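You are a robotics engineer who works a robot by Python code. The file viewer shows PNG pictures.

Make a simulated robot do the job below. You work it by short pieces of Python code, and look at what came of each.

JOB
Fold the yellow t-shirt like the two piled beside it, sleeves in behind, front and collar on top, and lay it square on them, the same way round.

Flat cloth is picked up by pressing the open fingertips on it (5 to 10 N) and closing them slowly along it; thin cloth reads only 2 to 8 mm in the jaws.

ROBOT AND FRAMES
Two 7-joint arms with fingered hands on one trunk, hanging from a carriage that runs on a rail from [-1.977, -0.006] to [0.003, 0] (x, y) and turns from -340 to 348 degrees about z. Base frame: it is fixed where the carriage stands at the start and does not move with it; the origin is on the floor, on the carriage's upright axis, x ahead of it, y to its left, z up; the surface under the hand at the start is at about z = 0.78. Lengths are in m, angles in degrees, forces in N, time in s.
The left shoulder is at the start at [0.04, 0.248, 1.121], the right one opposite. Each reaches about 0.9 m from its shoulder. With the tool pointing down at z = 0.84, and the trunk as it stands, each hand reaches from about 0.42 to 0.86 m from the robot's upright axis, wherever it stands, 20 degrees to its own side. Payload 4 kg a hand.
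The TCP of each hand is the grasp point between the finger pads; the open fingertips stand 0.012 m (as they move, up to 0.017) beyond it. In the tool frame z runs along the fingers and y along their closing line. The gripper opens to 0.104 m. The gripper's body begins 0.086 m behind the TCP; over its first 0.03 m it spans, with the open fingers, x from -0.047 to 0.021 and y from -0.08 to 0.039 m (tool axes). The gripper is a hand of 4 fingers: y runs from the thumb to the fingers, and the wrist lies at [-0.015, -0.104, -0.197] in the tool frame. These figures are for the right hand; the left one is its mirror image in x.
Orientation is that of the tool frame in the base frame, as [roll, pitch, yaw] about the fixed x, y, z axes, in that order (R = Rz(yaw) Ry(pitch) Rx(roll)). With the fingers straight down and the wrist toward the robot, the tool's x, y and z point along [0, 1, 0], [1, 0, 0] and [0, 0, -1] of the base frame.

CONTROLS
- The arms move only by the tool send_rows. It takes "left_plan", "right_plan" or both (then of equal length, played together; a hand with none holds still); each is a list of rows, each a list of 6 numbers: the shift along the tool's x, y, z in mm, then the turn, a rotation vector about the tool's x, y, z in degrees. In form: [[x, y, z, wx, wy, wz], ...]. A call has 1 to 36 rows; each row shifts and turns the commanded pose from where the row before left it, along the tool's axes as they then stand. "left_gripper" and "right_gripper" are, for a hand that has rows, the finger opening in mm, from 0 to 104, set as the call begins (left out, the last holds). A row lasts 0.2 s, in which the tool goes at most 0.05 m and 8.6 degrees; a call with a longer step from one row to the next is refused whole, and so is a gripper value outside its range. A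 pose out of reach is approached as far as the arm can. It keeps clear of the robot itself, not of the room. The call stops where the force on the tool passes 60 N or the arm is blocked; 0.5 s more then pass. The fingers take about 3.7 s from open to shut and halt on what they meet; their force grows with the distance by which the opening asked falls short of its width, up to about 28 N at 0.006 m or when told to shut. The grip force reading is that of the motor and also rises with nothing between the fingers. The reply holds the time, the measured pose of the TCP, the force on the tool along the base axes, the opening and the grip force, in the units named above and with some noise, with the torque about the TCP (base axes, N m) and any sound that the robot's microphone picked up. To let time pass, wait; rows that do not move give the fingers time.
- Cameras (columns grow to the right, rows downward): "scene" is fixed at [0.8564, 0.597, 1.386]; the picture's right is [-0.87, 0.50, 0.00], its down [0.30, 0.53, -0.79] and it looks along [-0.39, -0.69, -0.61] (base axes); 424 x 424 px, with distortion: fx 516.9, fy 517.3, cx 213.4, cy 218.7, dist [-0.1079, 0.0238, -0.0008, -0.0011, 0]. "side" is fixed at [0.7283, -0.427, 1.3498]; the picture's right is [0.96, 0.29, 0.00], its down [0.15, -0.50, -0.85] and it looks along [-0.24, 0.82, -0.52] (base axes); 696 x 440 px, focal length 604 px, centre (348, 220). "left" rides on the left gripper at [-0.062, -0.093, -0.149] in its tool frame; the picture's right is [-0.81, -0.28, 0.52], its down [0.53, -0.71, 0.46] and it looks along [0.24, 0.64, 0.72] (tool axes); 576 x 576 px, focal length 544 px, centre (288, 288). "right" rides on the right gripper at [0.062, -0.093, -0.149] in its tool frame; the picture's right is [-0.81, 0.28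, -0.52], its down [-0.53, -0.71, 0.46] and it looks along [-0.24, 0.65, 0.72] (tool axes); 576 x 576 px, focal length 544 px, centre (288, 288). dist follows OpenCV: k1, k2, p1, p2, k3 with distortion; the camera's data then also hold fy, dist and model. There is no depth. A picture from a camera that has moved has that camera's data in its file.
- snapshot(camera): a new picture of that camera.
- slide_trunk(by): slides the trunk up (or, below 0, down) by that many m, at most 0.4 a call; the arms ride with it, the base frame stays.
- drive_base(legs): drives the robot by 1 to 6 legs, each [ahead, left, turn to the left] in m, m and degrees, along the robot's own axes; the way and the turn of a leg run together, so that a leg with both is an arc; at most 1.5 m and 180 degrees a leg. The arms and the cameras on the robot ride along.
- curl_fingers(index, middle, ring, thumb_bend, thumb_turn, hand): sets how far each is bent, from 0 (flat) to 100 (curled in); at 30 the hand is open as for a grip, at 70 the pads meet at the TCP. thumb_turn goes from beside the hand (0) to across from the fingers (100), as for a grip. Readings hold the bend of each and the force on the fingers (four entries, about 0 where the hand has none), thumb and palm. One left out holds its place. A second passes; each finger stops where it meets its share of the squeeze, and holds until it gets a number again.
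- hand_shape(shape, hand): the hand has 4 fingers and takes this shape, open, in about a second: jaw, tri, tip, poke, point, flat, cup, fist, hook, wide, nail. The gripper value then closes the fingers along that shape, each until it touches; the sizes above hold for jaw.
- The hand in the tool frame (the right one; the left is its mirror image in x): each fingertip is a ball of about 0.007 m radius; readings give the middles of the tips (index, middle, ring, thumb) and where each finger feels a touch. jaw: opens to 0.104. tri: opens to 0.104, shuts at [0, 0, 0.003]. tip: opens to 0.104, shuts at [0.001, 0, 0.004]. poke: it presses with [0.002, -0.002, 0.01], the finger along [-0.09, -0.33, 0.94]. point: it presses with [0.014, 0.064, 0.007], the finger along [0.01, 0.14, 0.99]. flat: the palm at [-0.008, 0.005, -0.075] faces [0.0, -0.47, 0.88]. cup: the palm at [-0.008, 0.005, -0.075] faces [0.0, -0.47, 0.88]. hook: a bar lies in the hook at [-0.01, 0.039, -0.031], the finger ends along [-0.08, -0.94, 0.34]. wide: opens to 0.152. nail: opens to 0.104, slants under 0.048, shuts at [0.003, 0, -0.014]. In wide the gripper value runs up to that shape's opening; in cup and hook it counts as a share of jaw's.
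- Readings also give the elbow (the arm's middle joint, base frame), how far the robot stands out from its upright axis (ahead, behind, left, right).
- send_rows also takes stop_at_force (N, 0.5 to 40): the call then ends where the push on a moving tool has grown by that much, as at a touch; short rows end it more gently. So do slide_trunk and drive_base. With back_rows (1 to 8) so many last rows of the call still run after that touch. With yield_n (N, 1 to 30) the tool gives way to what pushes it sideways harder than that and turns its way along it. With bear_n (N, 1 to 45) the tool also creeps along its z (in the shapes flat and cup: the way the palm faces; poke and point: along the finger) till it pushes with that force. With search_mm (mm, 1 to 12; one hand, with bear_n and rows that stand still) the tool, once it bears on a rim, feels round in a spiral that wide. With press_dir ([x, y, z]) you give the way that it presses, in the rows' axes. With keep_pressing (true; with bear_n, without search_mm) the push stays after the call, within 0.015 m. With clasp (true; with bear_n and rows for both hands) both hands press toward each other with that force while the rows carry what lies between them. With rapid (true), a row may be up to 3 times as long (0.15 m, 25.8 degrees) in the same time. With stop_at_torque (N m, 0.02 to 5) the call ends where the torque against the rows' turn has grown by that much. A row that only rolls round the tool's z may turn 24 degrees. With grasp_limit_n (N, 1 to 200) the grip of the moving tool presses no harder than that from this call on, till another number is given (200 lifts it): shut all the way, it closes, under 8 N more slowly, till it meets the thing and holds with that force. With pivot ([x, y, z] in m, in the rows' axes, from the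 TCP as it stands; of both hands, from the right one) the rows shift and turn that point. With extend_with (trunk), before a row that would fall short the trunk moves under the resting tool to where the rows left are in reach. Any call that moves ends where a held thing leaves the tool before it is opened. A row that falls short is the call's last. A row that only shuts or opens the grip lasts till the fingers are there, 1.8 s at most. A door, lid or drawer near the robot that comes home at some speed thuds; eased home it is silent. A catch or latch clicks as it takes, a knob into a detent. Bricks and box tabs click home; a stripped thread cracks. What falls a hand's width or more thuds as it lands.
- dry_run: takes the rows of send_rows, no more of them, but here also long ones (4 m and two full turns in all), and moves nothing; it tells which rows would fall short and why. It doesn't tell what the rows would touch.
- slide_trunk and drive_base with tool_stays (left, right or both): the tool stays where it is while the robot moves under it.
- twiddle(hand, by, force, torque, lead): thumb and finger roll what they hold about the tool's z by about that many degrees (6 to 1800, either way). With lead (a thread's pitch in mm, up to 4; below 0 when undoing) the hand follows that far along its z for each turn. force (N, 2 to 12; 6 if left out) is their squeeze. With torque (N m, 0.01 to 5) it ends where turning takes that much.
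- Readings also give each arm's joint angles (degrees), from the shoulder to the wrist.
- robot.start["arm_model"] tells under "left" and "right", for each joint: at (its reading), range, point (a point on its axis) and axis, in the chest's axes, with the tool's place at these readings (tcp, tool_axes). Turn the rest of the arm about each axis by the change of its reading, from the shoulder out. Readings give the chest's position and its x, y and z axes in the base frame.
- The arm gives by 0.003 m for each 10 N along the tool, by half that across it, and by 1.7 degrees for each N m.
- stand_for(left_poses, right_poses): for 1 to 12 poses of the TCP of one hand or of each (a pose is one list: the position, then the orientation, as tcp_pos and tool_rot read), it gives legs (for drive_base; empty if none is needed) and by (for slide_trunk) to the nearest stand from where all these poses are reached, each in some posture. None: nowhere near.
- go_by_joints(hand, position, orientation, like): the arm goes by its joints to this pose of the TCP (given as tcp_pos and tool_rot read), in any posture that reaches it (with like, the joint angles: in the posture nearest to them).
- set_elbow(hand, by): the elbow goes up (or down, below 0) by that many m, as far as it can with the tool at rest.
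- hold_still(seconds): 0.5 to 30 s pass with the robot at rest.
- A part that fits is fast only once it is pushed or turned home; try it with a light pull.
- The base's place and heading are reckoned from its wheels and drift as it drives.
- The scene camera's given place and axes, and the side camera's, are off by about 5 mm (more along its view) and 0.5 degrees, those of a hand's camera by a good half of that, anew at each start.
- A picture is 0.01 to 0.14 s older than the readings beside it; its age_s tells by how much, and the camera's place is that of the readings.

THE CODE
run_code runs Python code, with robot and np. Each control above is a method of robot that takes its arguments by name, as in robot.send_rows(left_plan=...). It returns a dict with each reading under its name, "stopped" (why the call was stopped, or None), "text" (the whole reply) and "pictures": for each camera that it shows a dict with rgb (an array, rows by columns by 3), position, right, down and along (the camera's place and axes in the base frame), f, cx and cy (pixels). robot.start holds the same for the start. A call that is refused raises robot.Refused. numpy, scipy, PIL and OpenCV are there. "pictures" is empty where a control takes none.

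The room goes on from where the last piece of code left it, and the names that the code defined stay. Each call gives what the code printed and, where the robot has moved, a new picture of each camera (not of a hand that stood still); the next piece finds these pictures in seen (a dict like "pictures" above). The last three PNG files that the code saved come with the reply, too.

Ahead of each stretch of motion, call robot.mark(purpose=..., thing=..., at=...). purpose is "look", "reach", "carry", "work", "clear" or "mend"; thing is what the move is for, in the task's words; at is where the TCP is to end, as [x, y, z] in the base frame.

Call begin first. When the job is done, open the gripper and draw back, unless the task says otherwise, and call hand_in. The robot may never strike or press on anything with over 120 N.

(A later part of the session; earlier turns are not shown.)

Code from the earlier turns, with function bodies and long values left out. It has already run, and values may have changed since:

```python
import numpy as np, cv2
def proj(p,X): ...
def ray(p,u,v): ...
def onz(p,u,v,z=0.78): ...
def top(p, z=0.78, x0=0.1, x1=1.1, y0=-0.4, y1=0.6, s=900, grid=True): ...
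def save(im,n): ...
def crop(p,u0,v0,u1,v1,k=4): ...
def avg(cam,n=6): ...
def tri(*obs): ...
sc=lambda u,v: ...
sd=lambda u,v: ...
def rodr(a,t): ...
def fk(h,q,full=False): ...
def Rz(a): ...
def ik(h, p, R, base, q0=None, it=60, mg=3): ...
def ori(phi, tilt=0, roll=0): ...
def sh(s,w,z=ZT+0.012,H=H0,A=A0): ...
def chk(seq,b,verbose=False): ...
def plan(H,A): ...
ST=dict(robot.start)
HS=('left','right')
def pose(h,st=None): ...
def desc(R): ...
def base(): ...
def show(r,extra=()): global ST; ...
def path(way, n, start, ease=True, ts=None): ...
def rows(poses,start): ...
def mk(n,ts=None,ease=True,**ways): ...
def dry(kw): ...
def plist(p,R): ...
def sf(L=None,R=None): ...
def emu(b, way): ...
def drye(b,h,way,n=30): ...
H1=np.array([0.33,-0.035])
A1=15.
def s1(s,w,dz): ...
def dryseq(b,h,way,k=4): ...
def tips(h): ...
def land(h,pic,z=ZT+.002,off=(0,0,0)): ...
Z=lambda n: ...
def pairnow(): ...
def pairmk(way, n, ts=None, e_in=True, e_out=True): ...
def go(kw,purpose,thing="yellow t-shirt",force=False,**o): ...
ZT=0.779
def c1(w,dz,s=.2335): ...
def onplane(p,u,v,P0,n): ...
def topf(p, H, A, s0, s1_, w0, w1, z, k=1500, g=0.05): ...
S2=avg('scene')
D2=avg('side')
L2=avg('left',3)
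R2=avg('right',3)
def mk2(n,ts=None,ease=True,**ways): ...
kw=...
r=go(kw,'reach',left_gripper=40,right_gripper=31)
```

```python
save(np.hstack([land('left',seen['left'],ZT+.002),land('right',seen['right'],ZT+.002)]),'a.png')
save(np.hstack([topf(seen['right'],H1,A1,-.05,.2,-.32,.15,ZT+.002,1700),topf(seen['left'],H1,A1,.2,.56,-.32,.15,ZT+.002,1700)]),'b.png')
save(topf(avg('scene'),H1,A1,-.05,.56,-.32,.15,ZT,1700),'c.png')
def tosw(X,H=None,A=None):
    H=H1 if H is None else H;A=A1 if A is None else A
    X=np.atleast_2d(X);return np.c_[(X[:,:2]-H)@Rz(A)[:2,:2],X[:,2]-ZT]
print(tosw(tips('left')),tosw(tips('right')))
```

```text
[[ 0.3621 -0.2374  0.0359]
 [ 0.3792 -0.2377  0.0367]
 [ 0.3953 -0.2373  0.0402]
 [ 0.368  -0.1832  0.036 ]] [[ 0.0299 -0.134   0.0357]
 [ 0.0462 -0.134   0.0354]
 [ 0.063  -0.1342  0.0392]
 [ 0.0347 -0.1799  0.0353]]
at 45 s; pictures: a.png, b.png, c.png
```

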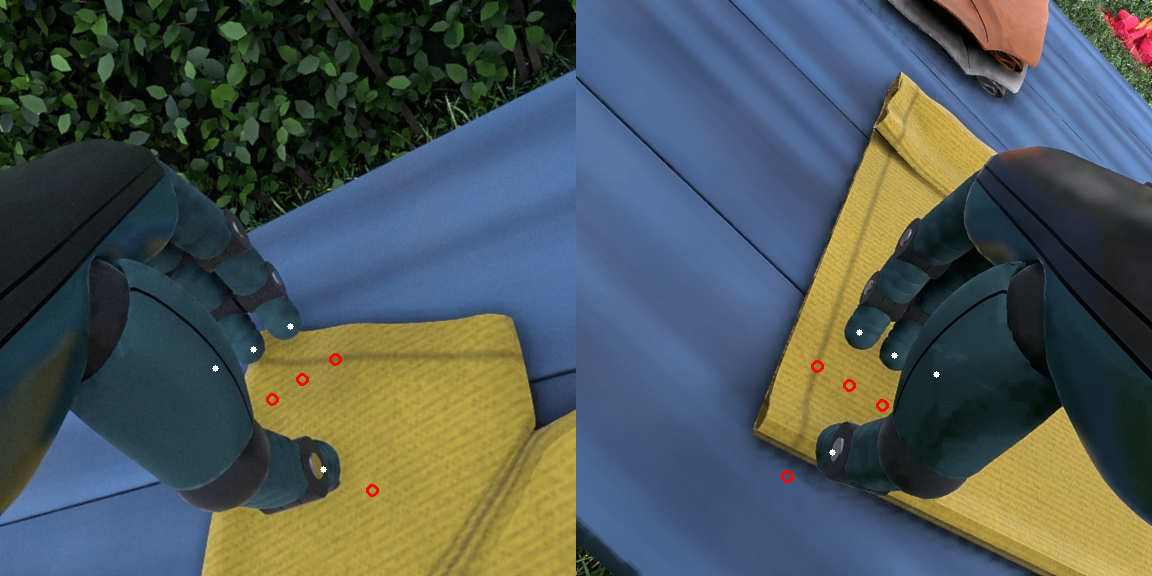

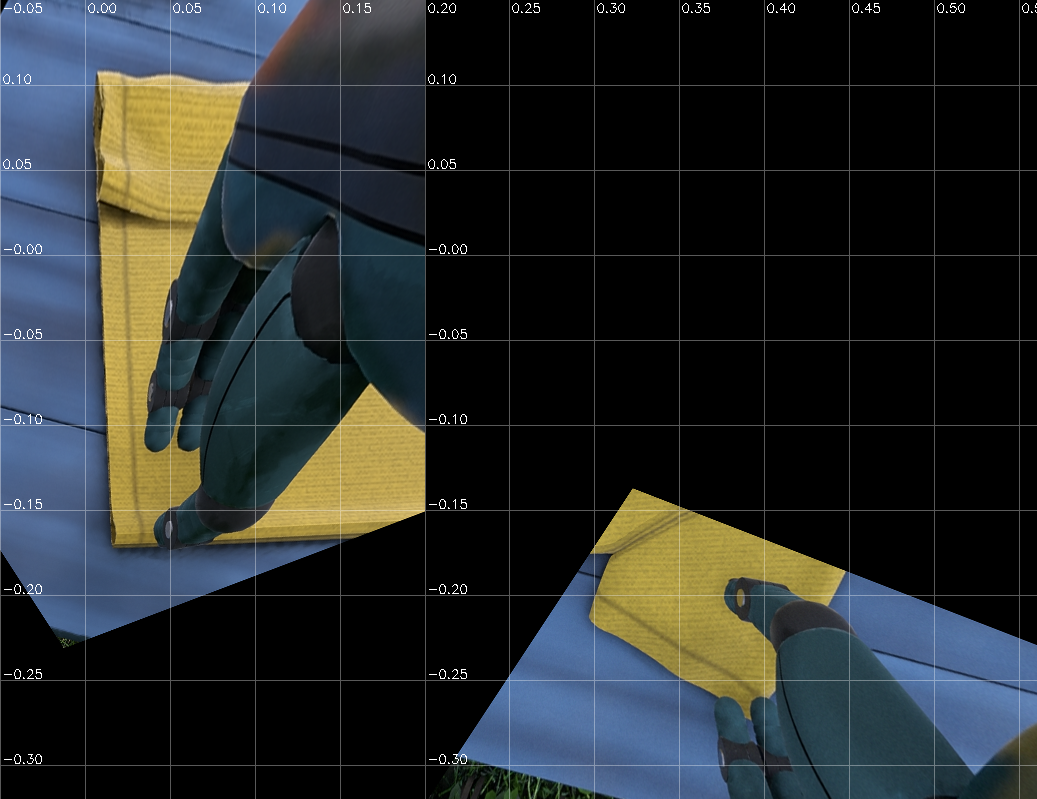

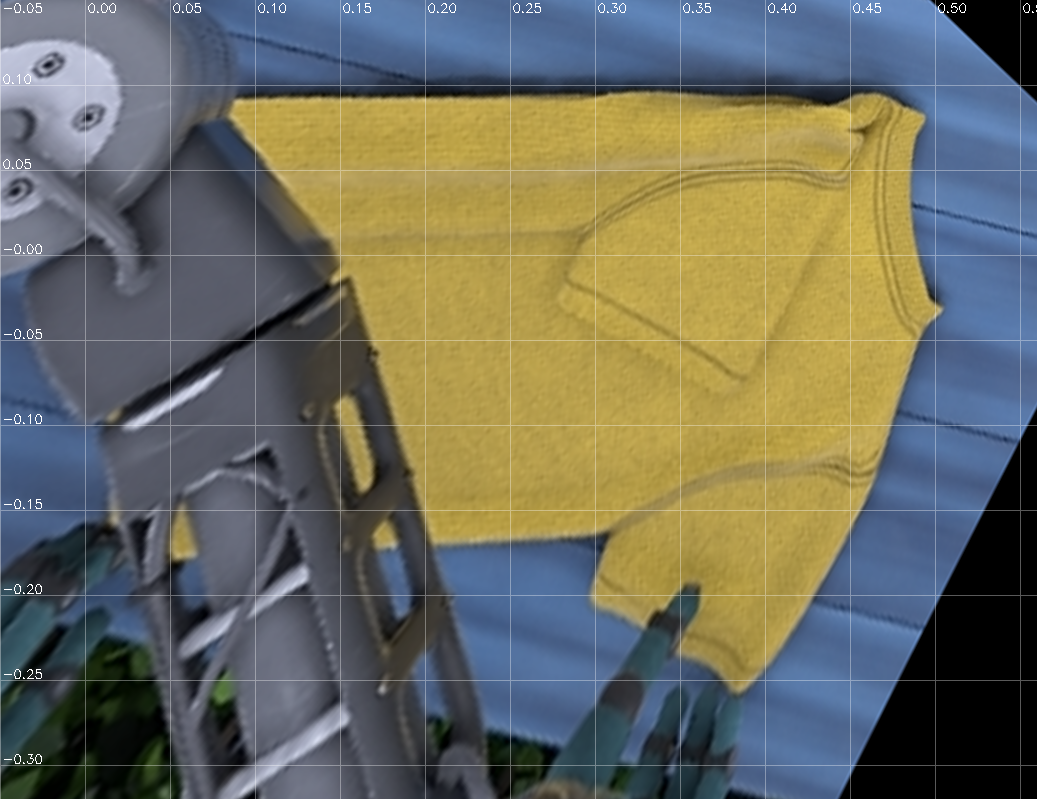

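```python
kw=mk2(4,left=[(s1(.368,-.212,.0145),(-75,1,2))],right=[(s1(.036,-.152,.0135),(105,1,0))])
r=go(kw,'reach')
r=show(robot.send_rows(left_plan=Z(6),right_plan=Z(6),bear_n=7))
print(tosw(tips('left')),tosw(tips('right')))
ok=all(ST[h+'_wrist_force'][2]>4.5 for h in HS)
if ok:
    robot.mark(purpose="work",thing="yellow t-shirt",at=[float(x) for x in pose('right')[0]])
    r=show(robot.send_rows(left_plan=Z(9),right_plan=Z(9),bear_n=7,left_gripper=0,right_gripper=0))
    print(tosw(tips('left')),tosw(tips('right')))
```

```text
left end [ 0.7403 -0.1445  0.7935] max step mm 8.1 deg 0.1
right end [ 0.4041 -0.1725  0.7925] max step mm 8.3 deg 0.1
t 46.5 stopped: None base [0.0015, 0.0003, -35.5] chest z 1.1139
  left [ 0.7401 -0.145   0.7939] [-75.1   1.1   2.1] w 0.0387 grip 0.1 F [0.0, 0.4, 0.4] fing [0.0, 0.0, 0.0, 0.0, 0.0, 0.0] q [49.1, 36.6, -35.0, 66.6, 67.3, -64.7, -32.3]
  right [ 0.4038 -0.1721  0.7923] [105.3   1.2   0. ] w 0.0316 grip 0.1 F [0.1, 0.0, 0.1] fing [0.0, 0.0, 0.1, 0.0, 0.1, 0.0] q [71.7, 9.4, -85.0, 75.0, 109.7, -78.7, -80.1]
  | left joints allow a turn about the tool's z of: [40.0, -150.0]
  | right joints allow a turn about the tool's z of: [230.0, -100.0]
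t 48.0 stopped: None base [0.0016, 0.0003, -35.5] chest z 1.1138
  left [ 0.7411 -0.1456  0.7931] [-75.    1.    2.2] w 0.0387 grip 0.0 F [-0.7, 0.6, 6.4] fing [0.0, 0.0, 0.0, 0.0, 0.0, 0.1] q [49.0, 36.6, -35.1, 66.6, 67.1, -64.6, -32.2]
  right [ 0.4052 -0.1721  0.7893] [105.2   1.4  -0. ] w 0.031 grip 0.1 F [0.1, 0.2, 6.2] fing [0.0, 0.0, 0.1, 0.0, 0.7, 0.0] q [71.3, 9.1, -84.9, 74.5, 109.5, -78.7, -80.4]
  | left_mean force: [-1.04, 0.72, 5.85]
  | right_mean force: [-0.52, -0.03, 5.58]
  | right_touch: [-, -, -, [0.003, -0.0276, 0.0121]]
  | left joints allow a turn about the tool's z of: [40.0, -150.0]
  | right joints allow a turn about the tool's z of: [230.0, -100.0]
[[ 0.3626 -0.24    0.0103]
 [ 0.3797 -0.2403  0.0111]
 [ 0.3958 -0.2398  0.0146]
 [ 0.3684 -0.1858  0.0104]] [[ 0.0314 -0.1296  0.0066]
 [ 0.0484 -0.1294  0.0068]
 [ 0.0648 -0.1285  0.0108]
 [ 0.0367 -0.1744  0.0067]]
t 51.8 stopped: None base [0.0015, 0.0003, -35.5] chest z 1.1139
  left [ 0.7419 -0.1457  0.7938] [-75.1   1.3   2.2] w 0.0 grip 27.8 F [-0.4, 0.8, 7.0] fing [0.1, 0.0, 0.0, 0.1, 0.1, 0.0] q [49.0, 36.5, -34.9, 66.5, 67.2, -64.5, -32.4]
  right [ 0.4056 -0.172   0.79  ] [105.2   1.2   0.1] w 0.0 grip 28.3 F [-0.2, 0.4, 7.0] fing [0.0, 0.1, 0.1, 0.0, 0.0, 0.1] q [71.4, 9.1, -84.9, 74.6, 109.4, -78.8, -80.2]
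  | left_mean force: [-0.48, 0.88, 7.11]
  | right_mean force: [-0.08, 0.49, 6.97]
  | left joints allow a turn about the tool's z of: [40.0, -150.0]
  | right joints allow a turn about the tool's z of: [230.0, -100.0]
[[ 0.3622 -0.2188  0.0101]
 [ 0.3814 -0.2158  0.0103]
 [ 0.396  -0.2135  0.015 ]
 [ 0.3688 -0.2047  0.0093]] [[ 0.0319 -0.147   0.0083]
 [ 0.0498 -0.1484  0.0084]
 [ 0.0656 -0.1525  0.0104]
 [ 0.0373 -0.1593  0.0083]]
at 52 s; pictures: scene, right, left, side
```

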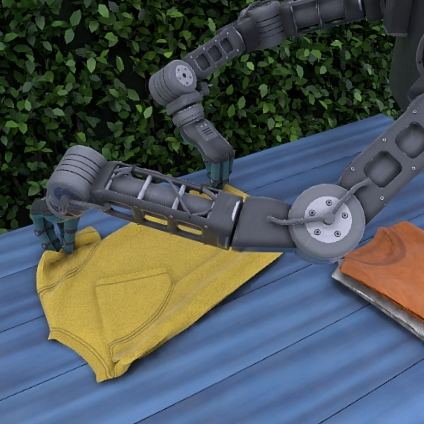

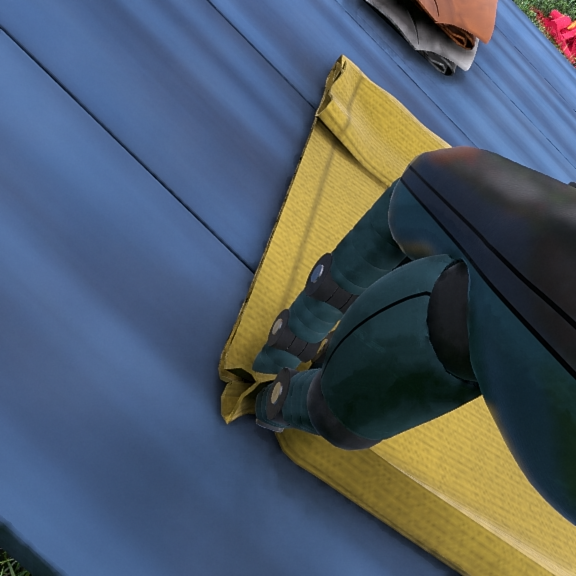

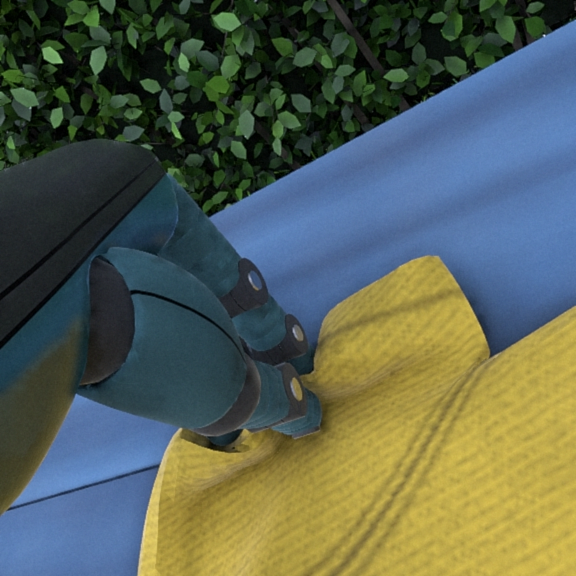

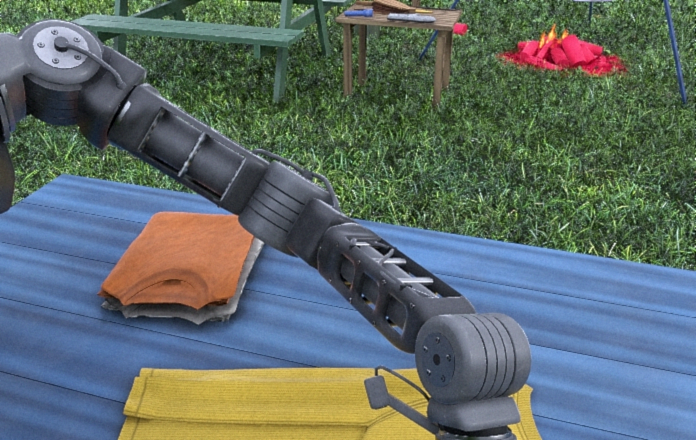

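```python
save(topf(avg('scene'),H1,A1,-.05,.56,-.32,.15,ZT,1700),'a.png')
save(topf(avg('side'),H1,A1,-.05,.56,-.06,.15,ZT+.003,1700),'b.png')
save(np.hstack([crop(avg('right',3),190,320,370,500,4),crop(avg('left',3),170,320,350,500,4)]),'c.png')
```

```text
at 52 s; pictures: a.png, b.png, c.png
```

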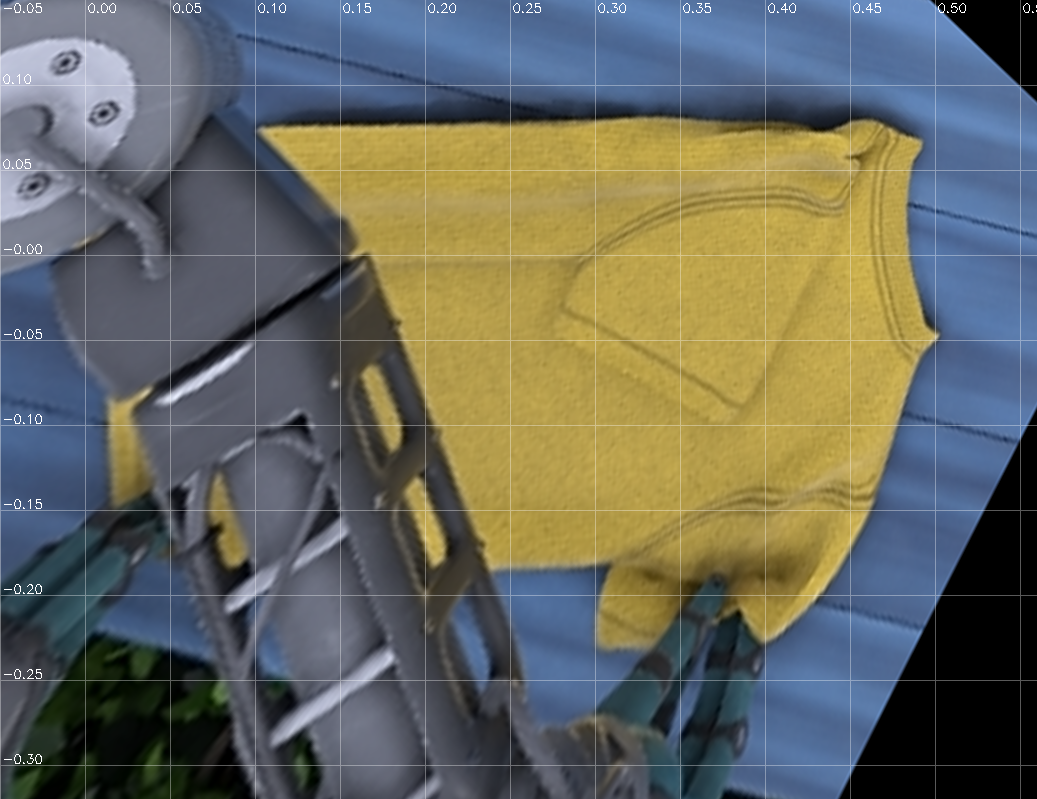

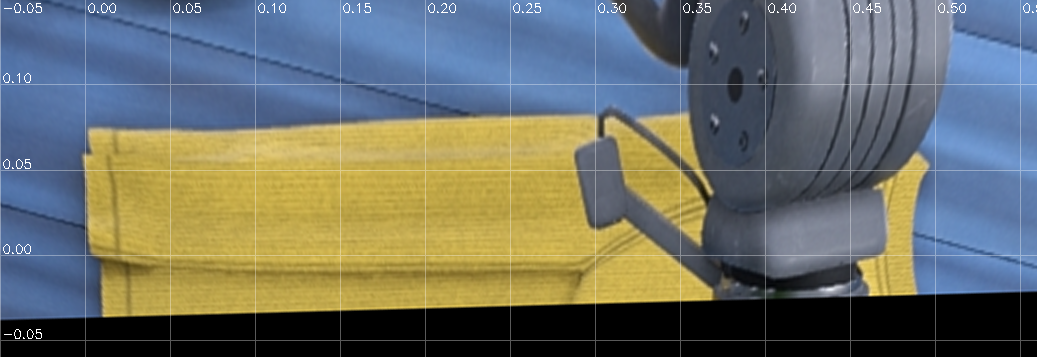

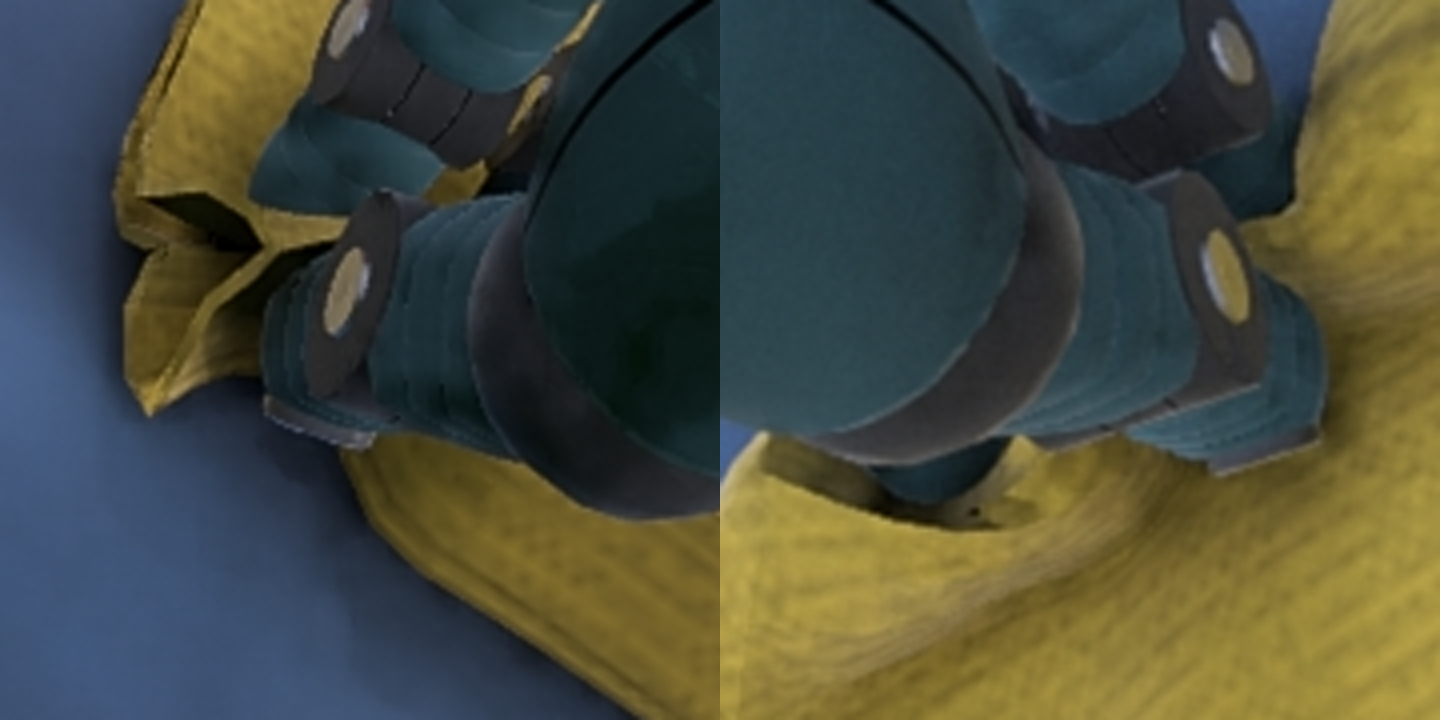

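```python
ts=[0,.22,.5,.78,1]
kw=mk2(20,ts=ts,left=[(s1(.369,-.188,.066),(-75,8,2)),(s1(.369,-.122,.096),(-75,18,2)),(s1(.369,-.058,.068),(-75,26,2)),(s1(.369,-.032,.032),(-75,28,2))],
 right=[(s1(.037,-.141,.038),(105,-7,0)),(s1(.037,-.111,.052),(105,-17,0)),(s1(.037,-.081,.042),(105,-26,0)),(s1(.037,-.069,.027),(105,-28,0))])
r=go(kw,'work')
save(topf(avg('scene'),H1,A1,-.05,.56,-.22,.15,ZT,1700),'a.png')
```

```text
left end [0.6947 0.0296 0.811 ] max step mm 15.9 deg 2.1
right end [ 0.3836 -0.0921  0.806 ] max step mm 7.7 deg 2.1
t 56.3 stopped: None base [0.0015, 0.0003, -35.5] chest z 1.114
  left [0.6923 0.0309 0.8069] [-74.7  27.5   1.7] w 0.0 grip 28.0 F [-0.2, -0.4, 0.4] fing [0.0, 0.1, 0.1, 0.1, 0.0, 0.0] q [-3.3, 54.0, 7.3, 93.0, 104.3, -48.7, -59.6]
  right [ 0.382  -0.0924  0.8026] [104.9 -28.   -0.1] w 0.0 grip 28.4 F [1.2, 0.3, 1.1] fing [0.1, 0.1, 0.0, 0.0, 0.0, 0.0] q [77.4, -4.0, -92.0, 87.1, 84.3, -82.3, -49.4]
  | left joints allow a turn about the tool's z of: [140.0, -20.0]
  | right joints allow a turn about the tool's z of: [130.0, -50.0]
at 57 s; pictures: scene, right, left, side, a.png
```

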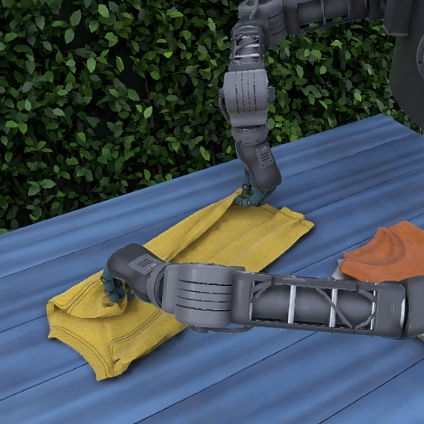

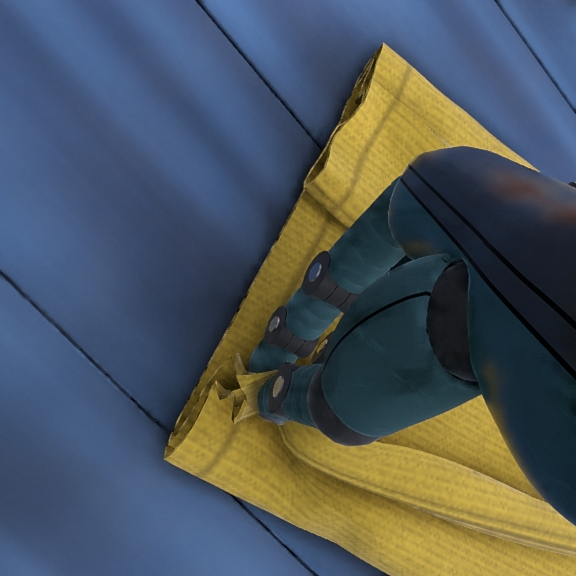

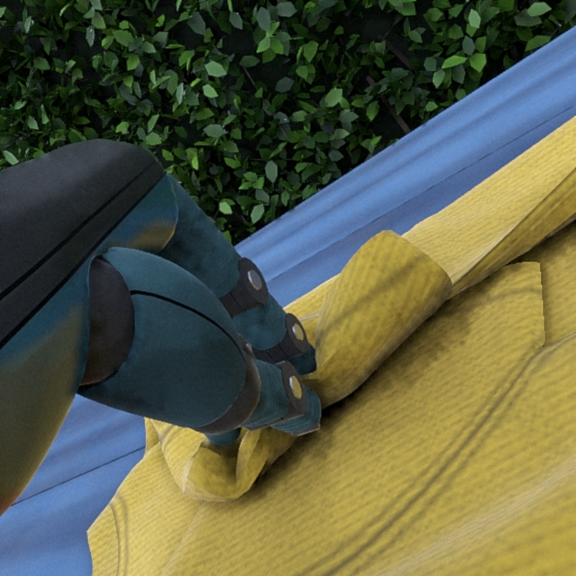

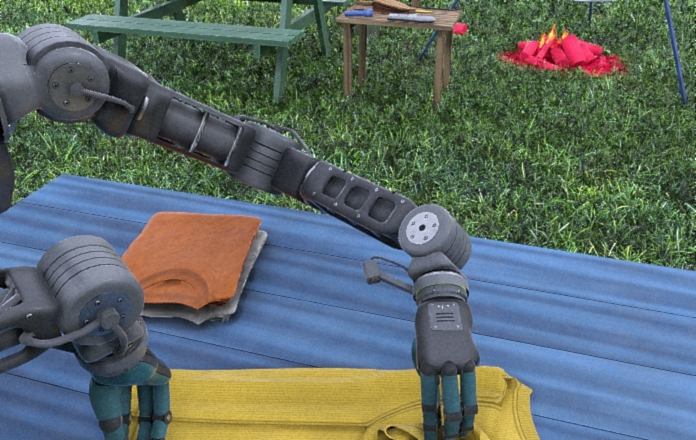

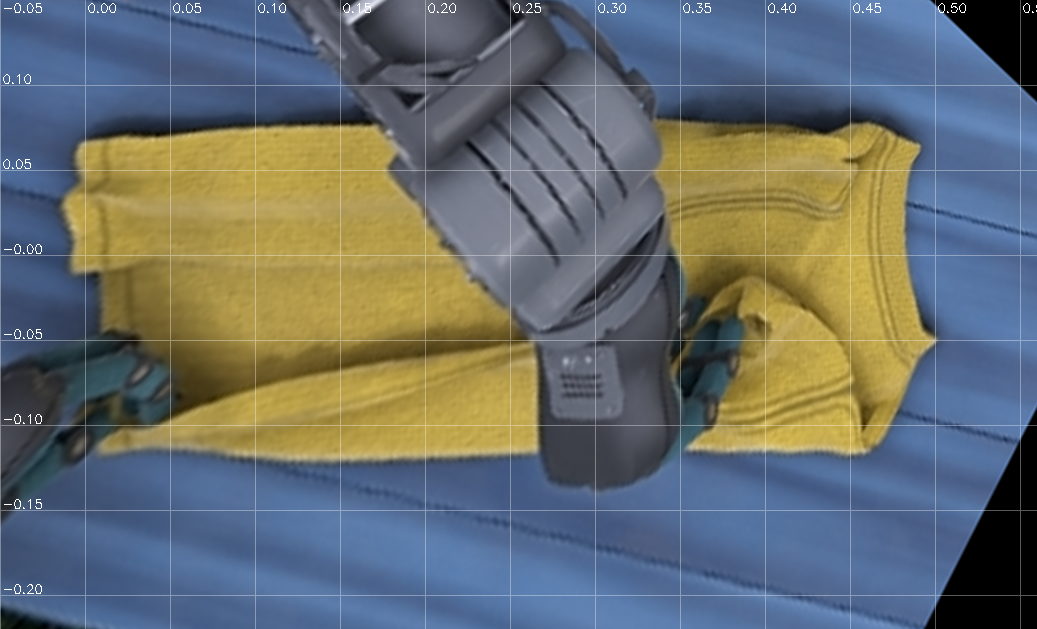

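```python
save(topf(avg('right',3),H1,A1,-.05,.2,-.16,.13,ZT+.006,2200),'a.png')
kw=mk2(7,left=[(s1(.368,-.020,.031),(-75,16,2))],right=[(s1(.036,-.059,.028),(105,-16,0))])
r=go(kw,'clear',left_gripper=32,right_gripper=30)
```

```text
left end [0.6906 0.0409 0.81  ] max step mm 1.9 deg 2.1
right end [ 0.38   -0.0827  0.807 ] max step mm 2.0 deg 2.2
t 58.8 stopped: None base [0.0015, 0.0003, -35.5] chest z 1.114
  left [0.6911 0.0403 0.8104] [-75.1  16.1   2.1] w 0.0332 grip 0.1 F [0.0, -0.3, -0.1] fing [0.1, 0.0, 0.1, 0.0, 0.1, 0.1] q [1.1, 62.0, 0.5, 94.8, 96.9, -51.3, -47.7]
  right [ 0.3797 -0.0826  0.8068] [105.1 -16.1   0.1] w 0.0307 grip 0.1 F [0.6, 0.1, -0.1] fing [0.0, 0.0, 0.1, 0.0, 0.1, 0.0] q [73.2, -0.6, -87.0, 86.5, 90.2, -79.9, -55.3]
  | left joints allow a turn about the tool's z of: [140.0, -140.0]
  | right joints allow a turn about the tool's z of: [170.0, -60.0]
at 59 s; pictures: scene, right, left, side, a.png
```

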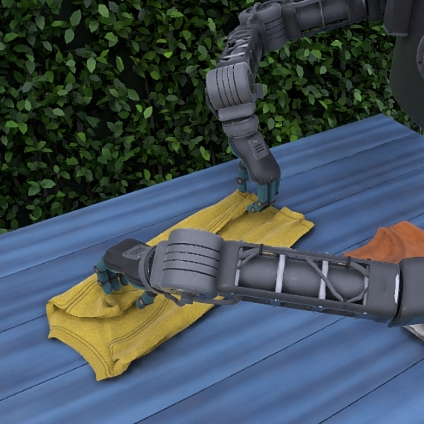

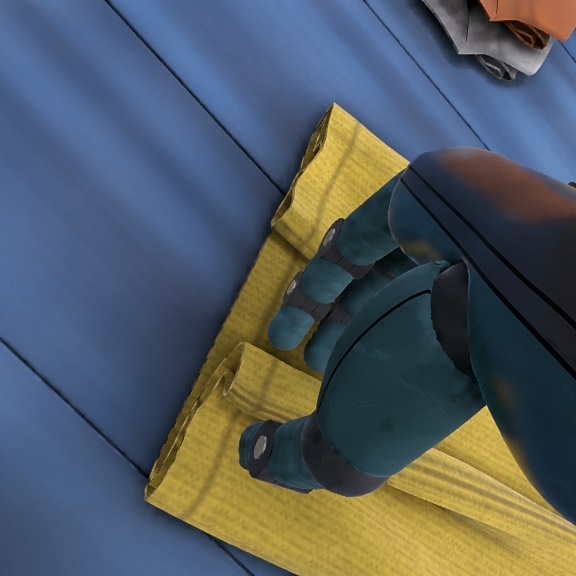

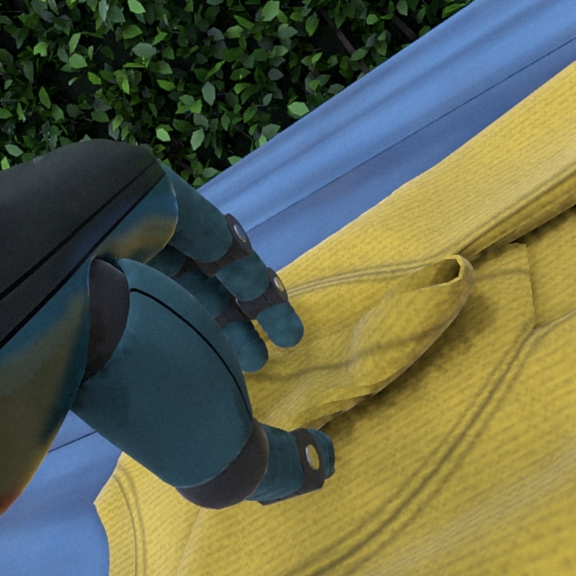

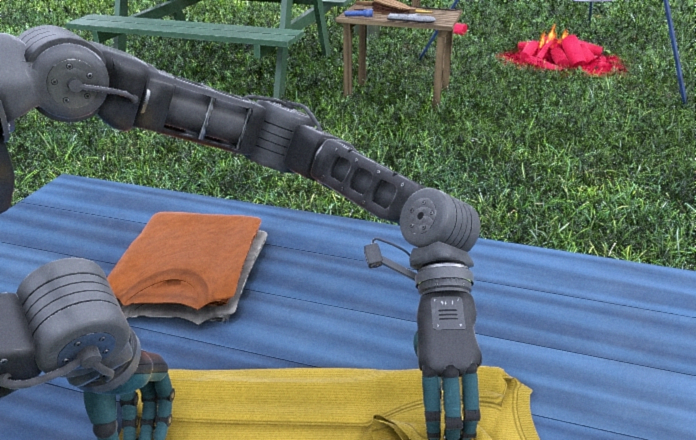

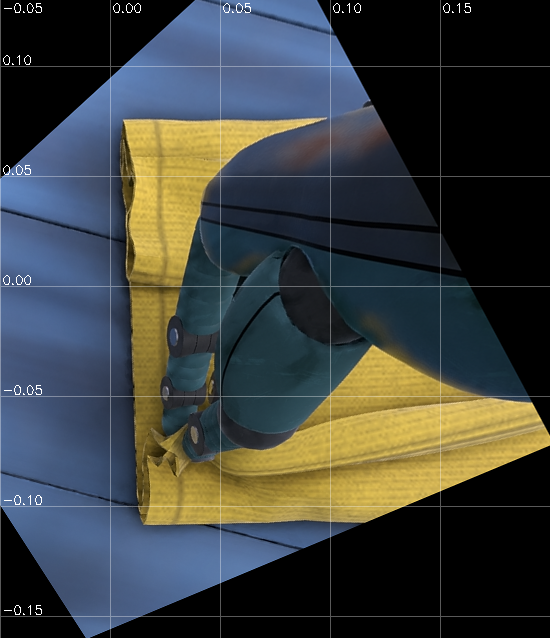

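```python
ts=[0,.25,.72,1]
kw=mk2(17,ts=ts,left=[(s1(.362,-.018,.031),(-72,-10,0)),(s1(.330,.046,.031),(-68,-12,0)),(s1(.315,.062,.075),(-66,-6,0))],
 right=[(s1(.036,-.061,.0245),(105,11,0)),(s1(.036,-.012,.0245),(105,12,0)),(s1(.03,.0,.07),(103,6,0))])
r=go(kw,'work')
save(topf(avg('scene'),H1,A1,-.05,.56,-.22,.15,ZT,1700),'a.png')
```

```text
left end [0.6182 0.1064 0.854 ] max step mm 14.0 deg 8.4
right end [ 0.359  -0.0272  0.849 ] max step mm 14.0 deg 8.8
Traceback (most recent call last):
  File "code30", line 5, in <module>
    r=go(kw,'work')
  File "code17", line 27, in go
    return show(robot.send_rows(**k,**o))
                ~~~~~~~~~~~~~~~^^^^^^^^^
Refused: row 3 steps farther than a row can; nothing moved
at 59 s; pictures: scene, side
```

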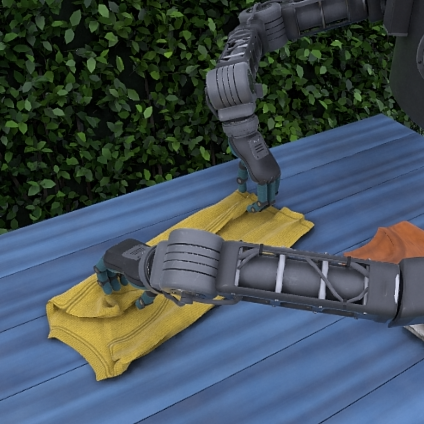

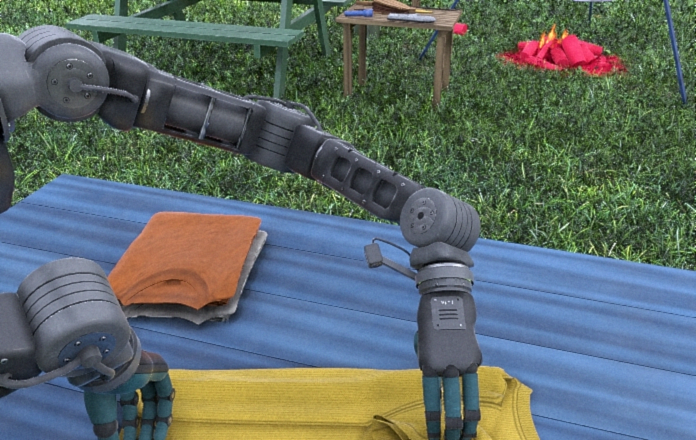

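```python
ts=[0,.3,.74,1]
kw=mk2(21,ts=ts,left=[(s1(.362,-.018,.031),(-72,-10,0)),(s1(.330,.046,.031),(-68,-12,0)),(s1(.315,.062,.075),(-66,-6,0))],
 right=[(s1(.036,-.061,.0245),(105,11,0)),(s1(.036,-.012,.0245),(105,12,0)),(s1(.03,.0,.07),(103,6,0))])
r=go(kw,'work')
save(topf(avg('scene'),H1,A1,-.05,.56,-.22,.15,ZT,1700),'a.png')
```

```text
left end [0.6182 0.1064 0.854 ] max step mm 12.2 deg 5.9
right end [ 0.359  -0.0272  0.849 ] max step mm 12.2 deg 6.2
t 63.6 stopped: None base [0.0015, 0.0003, -35.5] chest z 1.1131
  left [0.6184 0.1067 0.854 ] [-66.2  -5.9   0.1] w 0.0332 grip 0.0 F [0.0, 0.1, -0.1] fing [0.0, 0.0, 0.0, 0.0, 0.0, 0.0] q [5.7, 107.0, -25.1, 112.9, 111.6, -36.6, -22.6]
  right [ 0.3594 -0.0273  0.8487] [102.9   6.1   0. ] w 0.0307 grip 0.1 F [0.1, -0.1, -0.4] fing [0.0, 0.0, 0.0, 0.0, 0.0, 0.0] q [66.0, 1.8, -78.1, 89.1, 101.2, -75.2, -57.3]
  | left joints allow a turn about the tool's z of: [160.0, -10.0]
  | right joints allow a turn about the tool's z of: [200.0, -80.0]
at 64 s; pictures: scene, right, left, side, a.png
```

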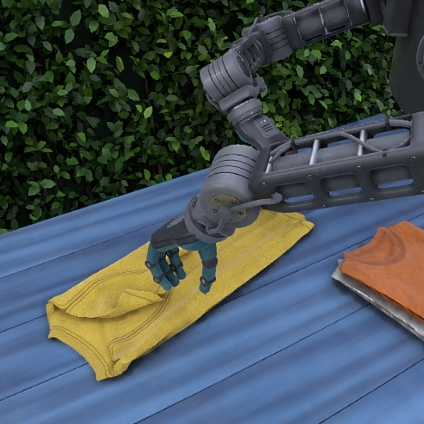

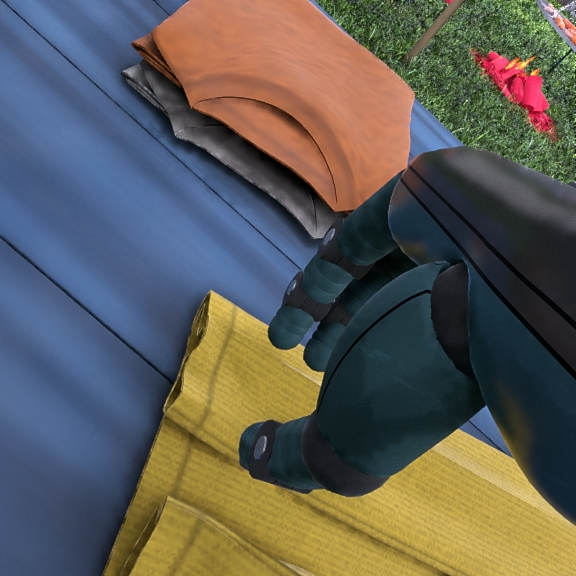

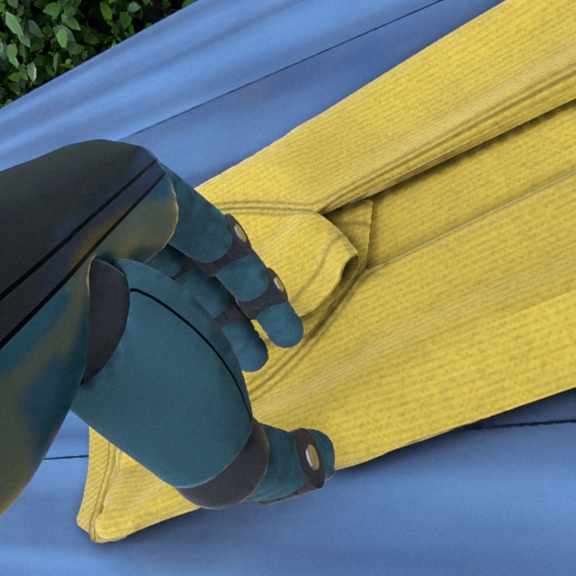

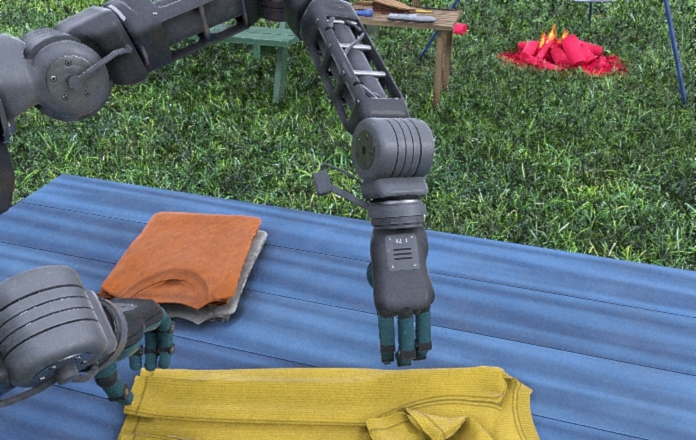

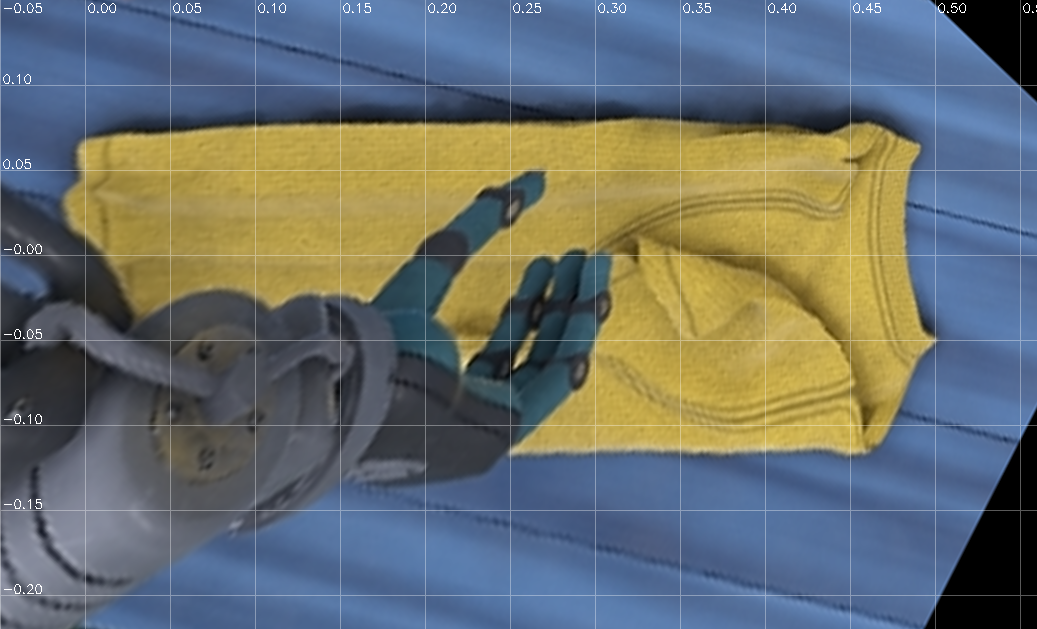

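```python
S3=avg('scene',10);D3=avg('side',10)
save(crop(S3,30,240,220,400,6),'a.png');save(crop(D3,330,350,550,440,5),'b.png')
```

```text
at 64 s; pictures: a.png, b.png
```

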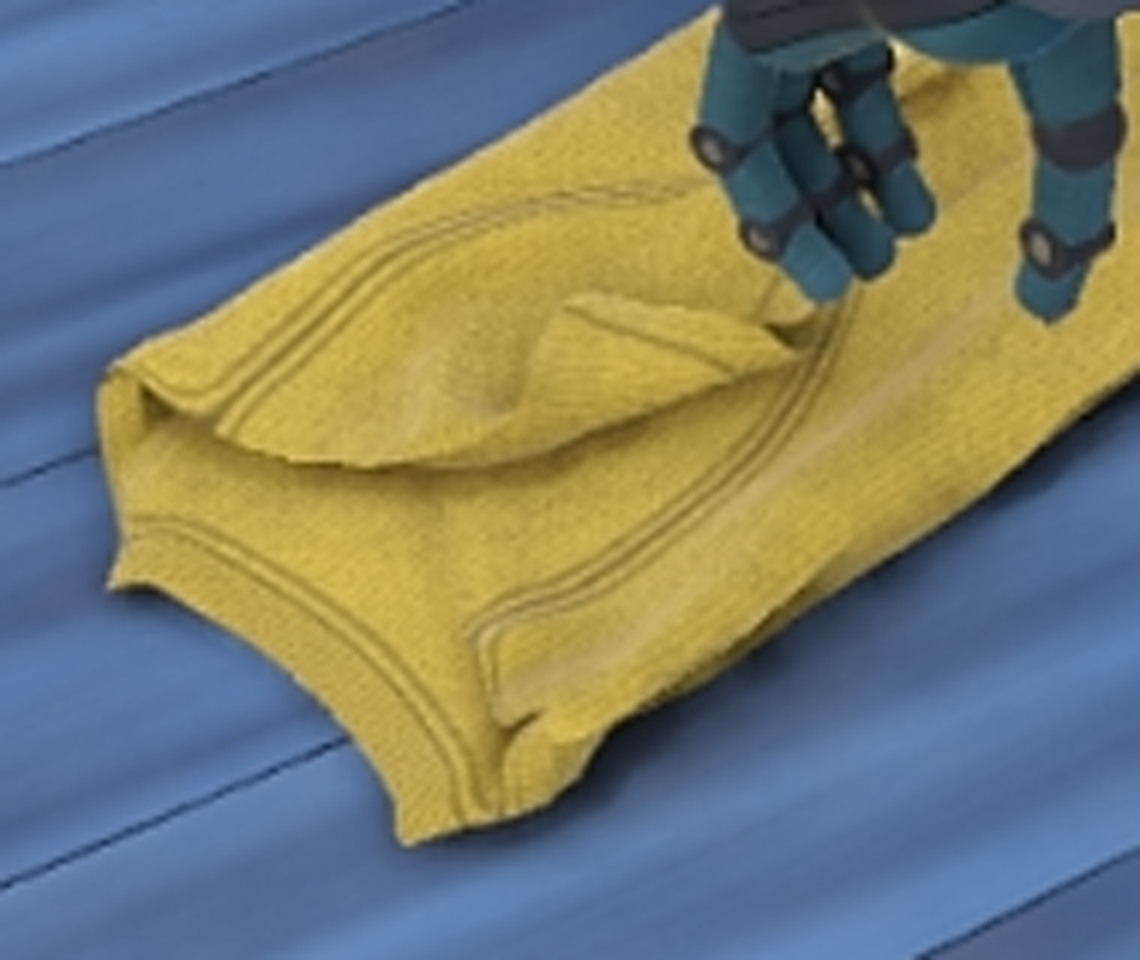

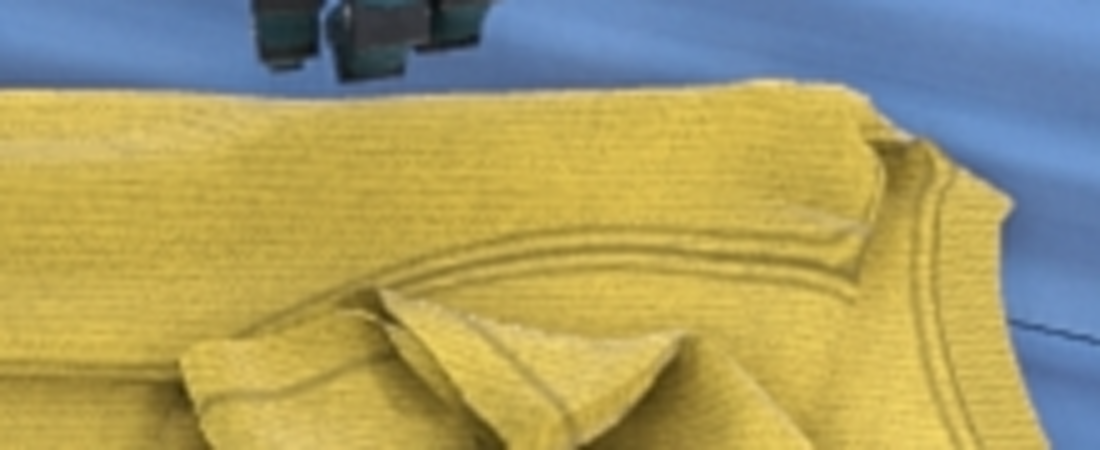

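```python
X,e=tri((S3,30+568.5/6-.5,240+303.5/6-.5),(D3,330+535.5/5-.5,350+455.5/5-.5));print('tip',tosw(X),e)
X,e=tri((S3,30+800.5/6-.5,240+355.5/6-.5),(D3,330+380.5/5-.5,350+290.5/5-.5));print('crease end',tosw(X),e)
ts=[0,.3,.48,.82,1]
kw=mk2(25,ts=ts,left=[(s1(.335,-.040,.068),(-82,-16,0)),(s1(.343,-.048,.034),(-88,-20,0)),(s1(.381,.058,.033),(-88,-20,0)),(s1(.372,.072,.085),(-80,-10,0))])
r=go(kw,'mend',thing="sleeve of the yellow t-shirt")
S3=avg('scene',10);D3=avg('side',10)
save(crop(S3,30,240,220,400,5),'a.png');save(crop(D3,330,350,550,440,5),'b.png')
```

```text
tip [[ 0.3673 -0.0365  0.0145]] [0.0019, 0.0019]
crease end [[0.3342 0.016  0.0081]] [0.0041, 0.0041]
left end [0.6707 0.1308 0.864 ] max step mm 20.5 deg 3.9
t 69.1 stopped: None base [0.0016, 0.0003, -35.5] chest z 1.1209
  left [0.6713 0.1306 0.8632] [-79.9  -9.9  -0.1] w 0.0332 grip 0.1 F [-0.2, 0.3, 0.1] fing [0.0, 0.0, 0.0, 0.0, 0.0, 0.1] q [-34.8, 95.3, 24.3, 95.5, 112.1, -58.3, -43.7]
  right [ 0.3589 -0.0271  0.8488] [102.9   6.1   0.1] w 0.0307 grip 0.0 F [0.0, 0.0, -0.1] fing [0.1, 0.1, 0.1, 0.0, 0.1, 0.1] q [65.5, 1.9, -78.7, 88.9, 100.9, -74.6, -57.9]
  | left joints allow a turn about the tool's z of: [130.0, -210.0]
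at 69 s; pictures: scene, left, side, a.png, b.png
```

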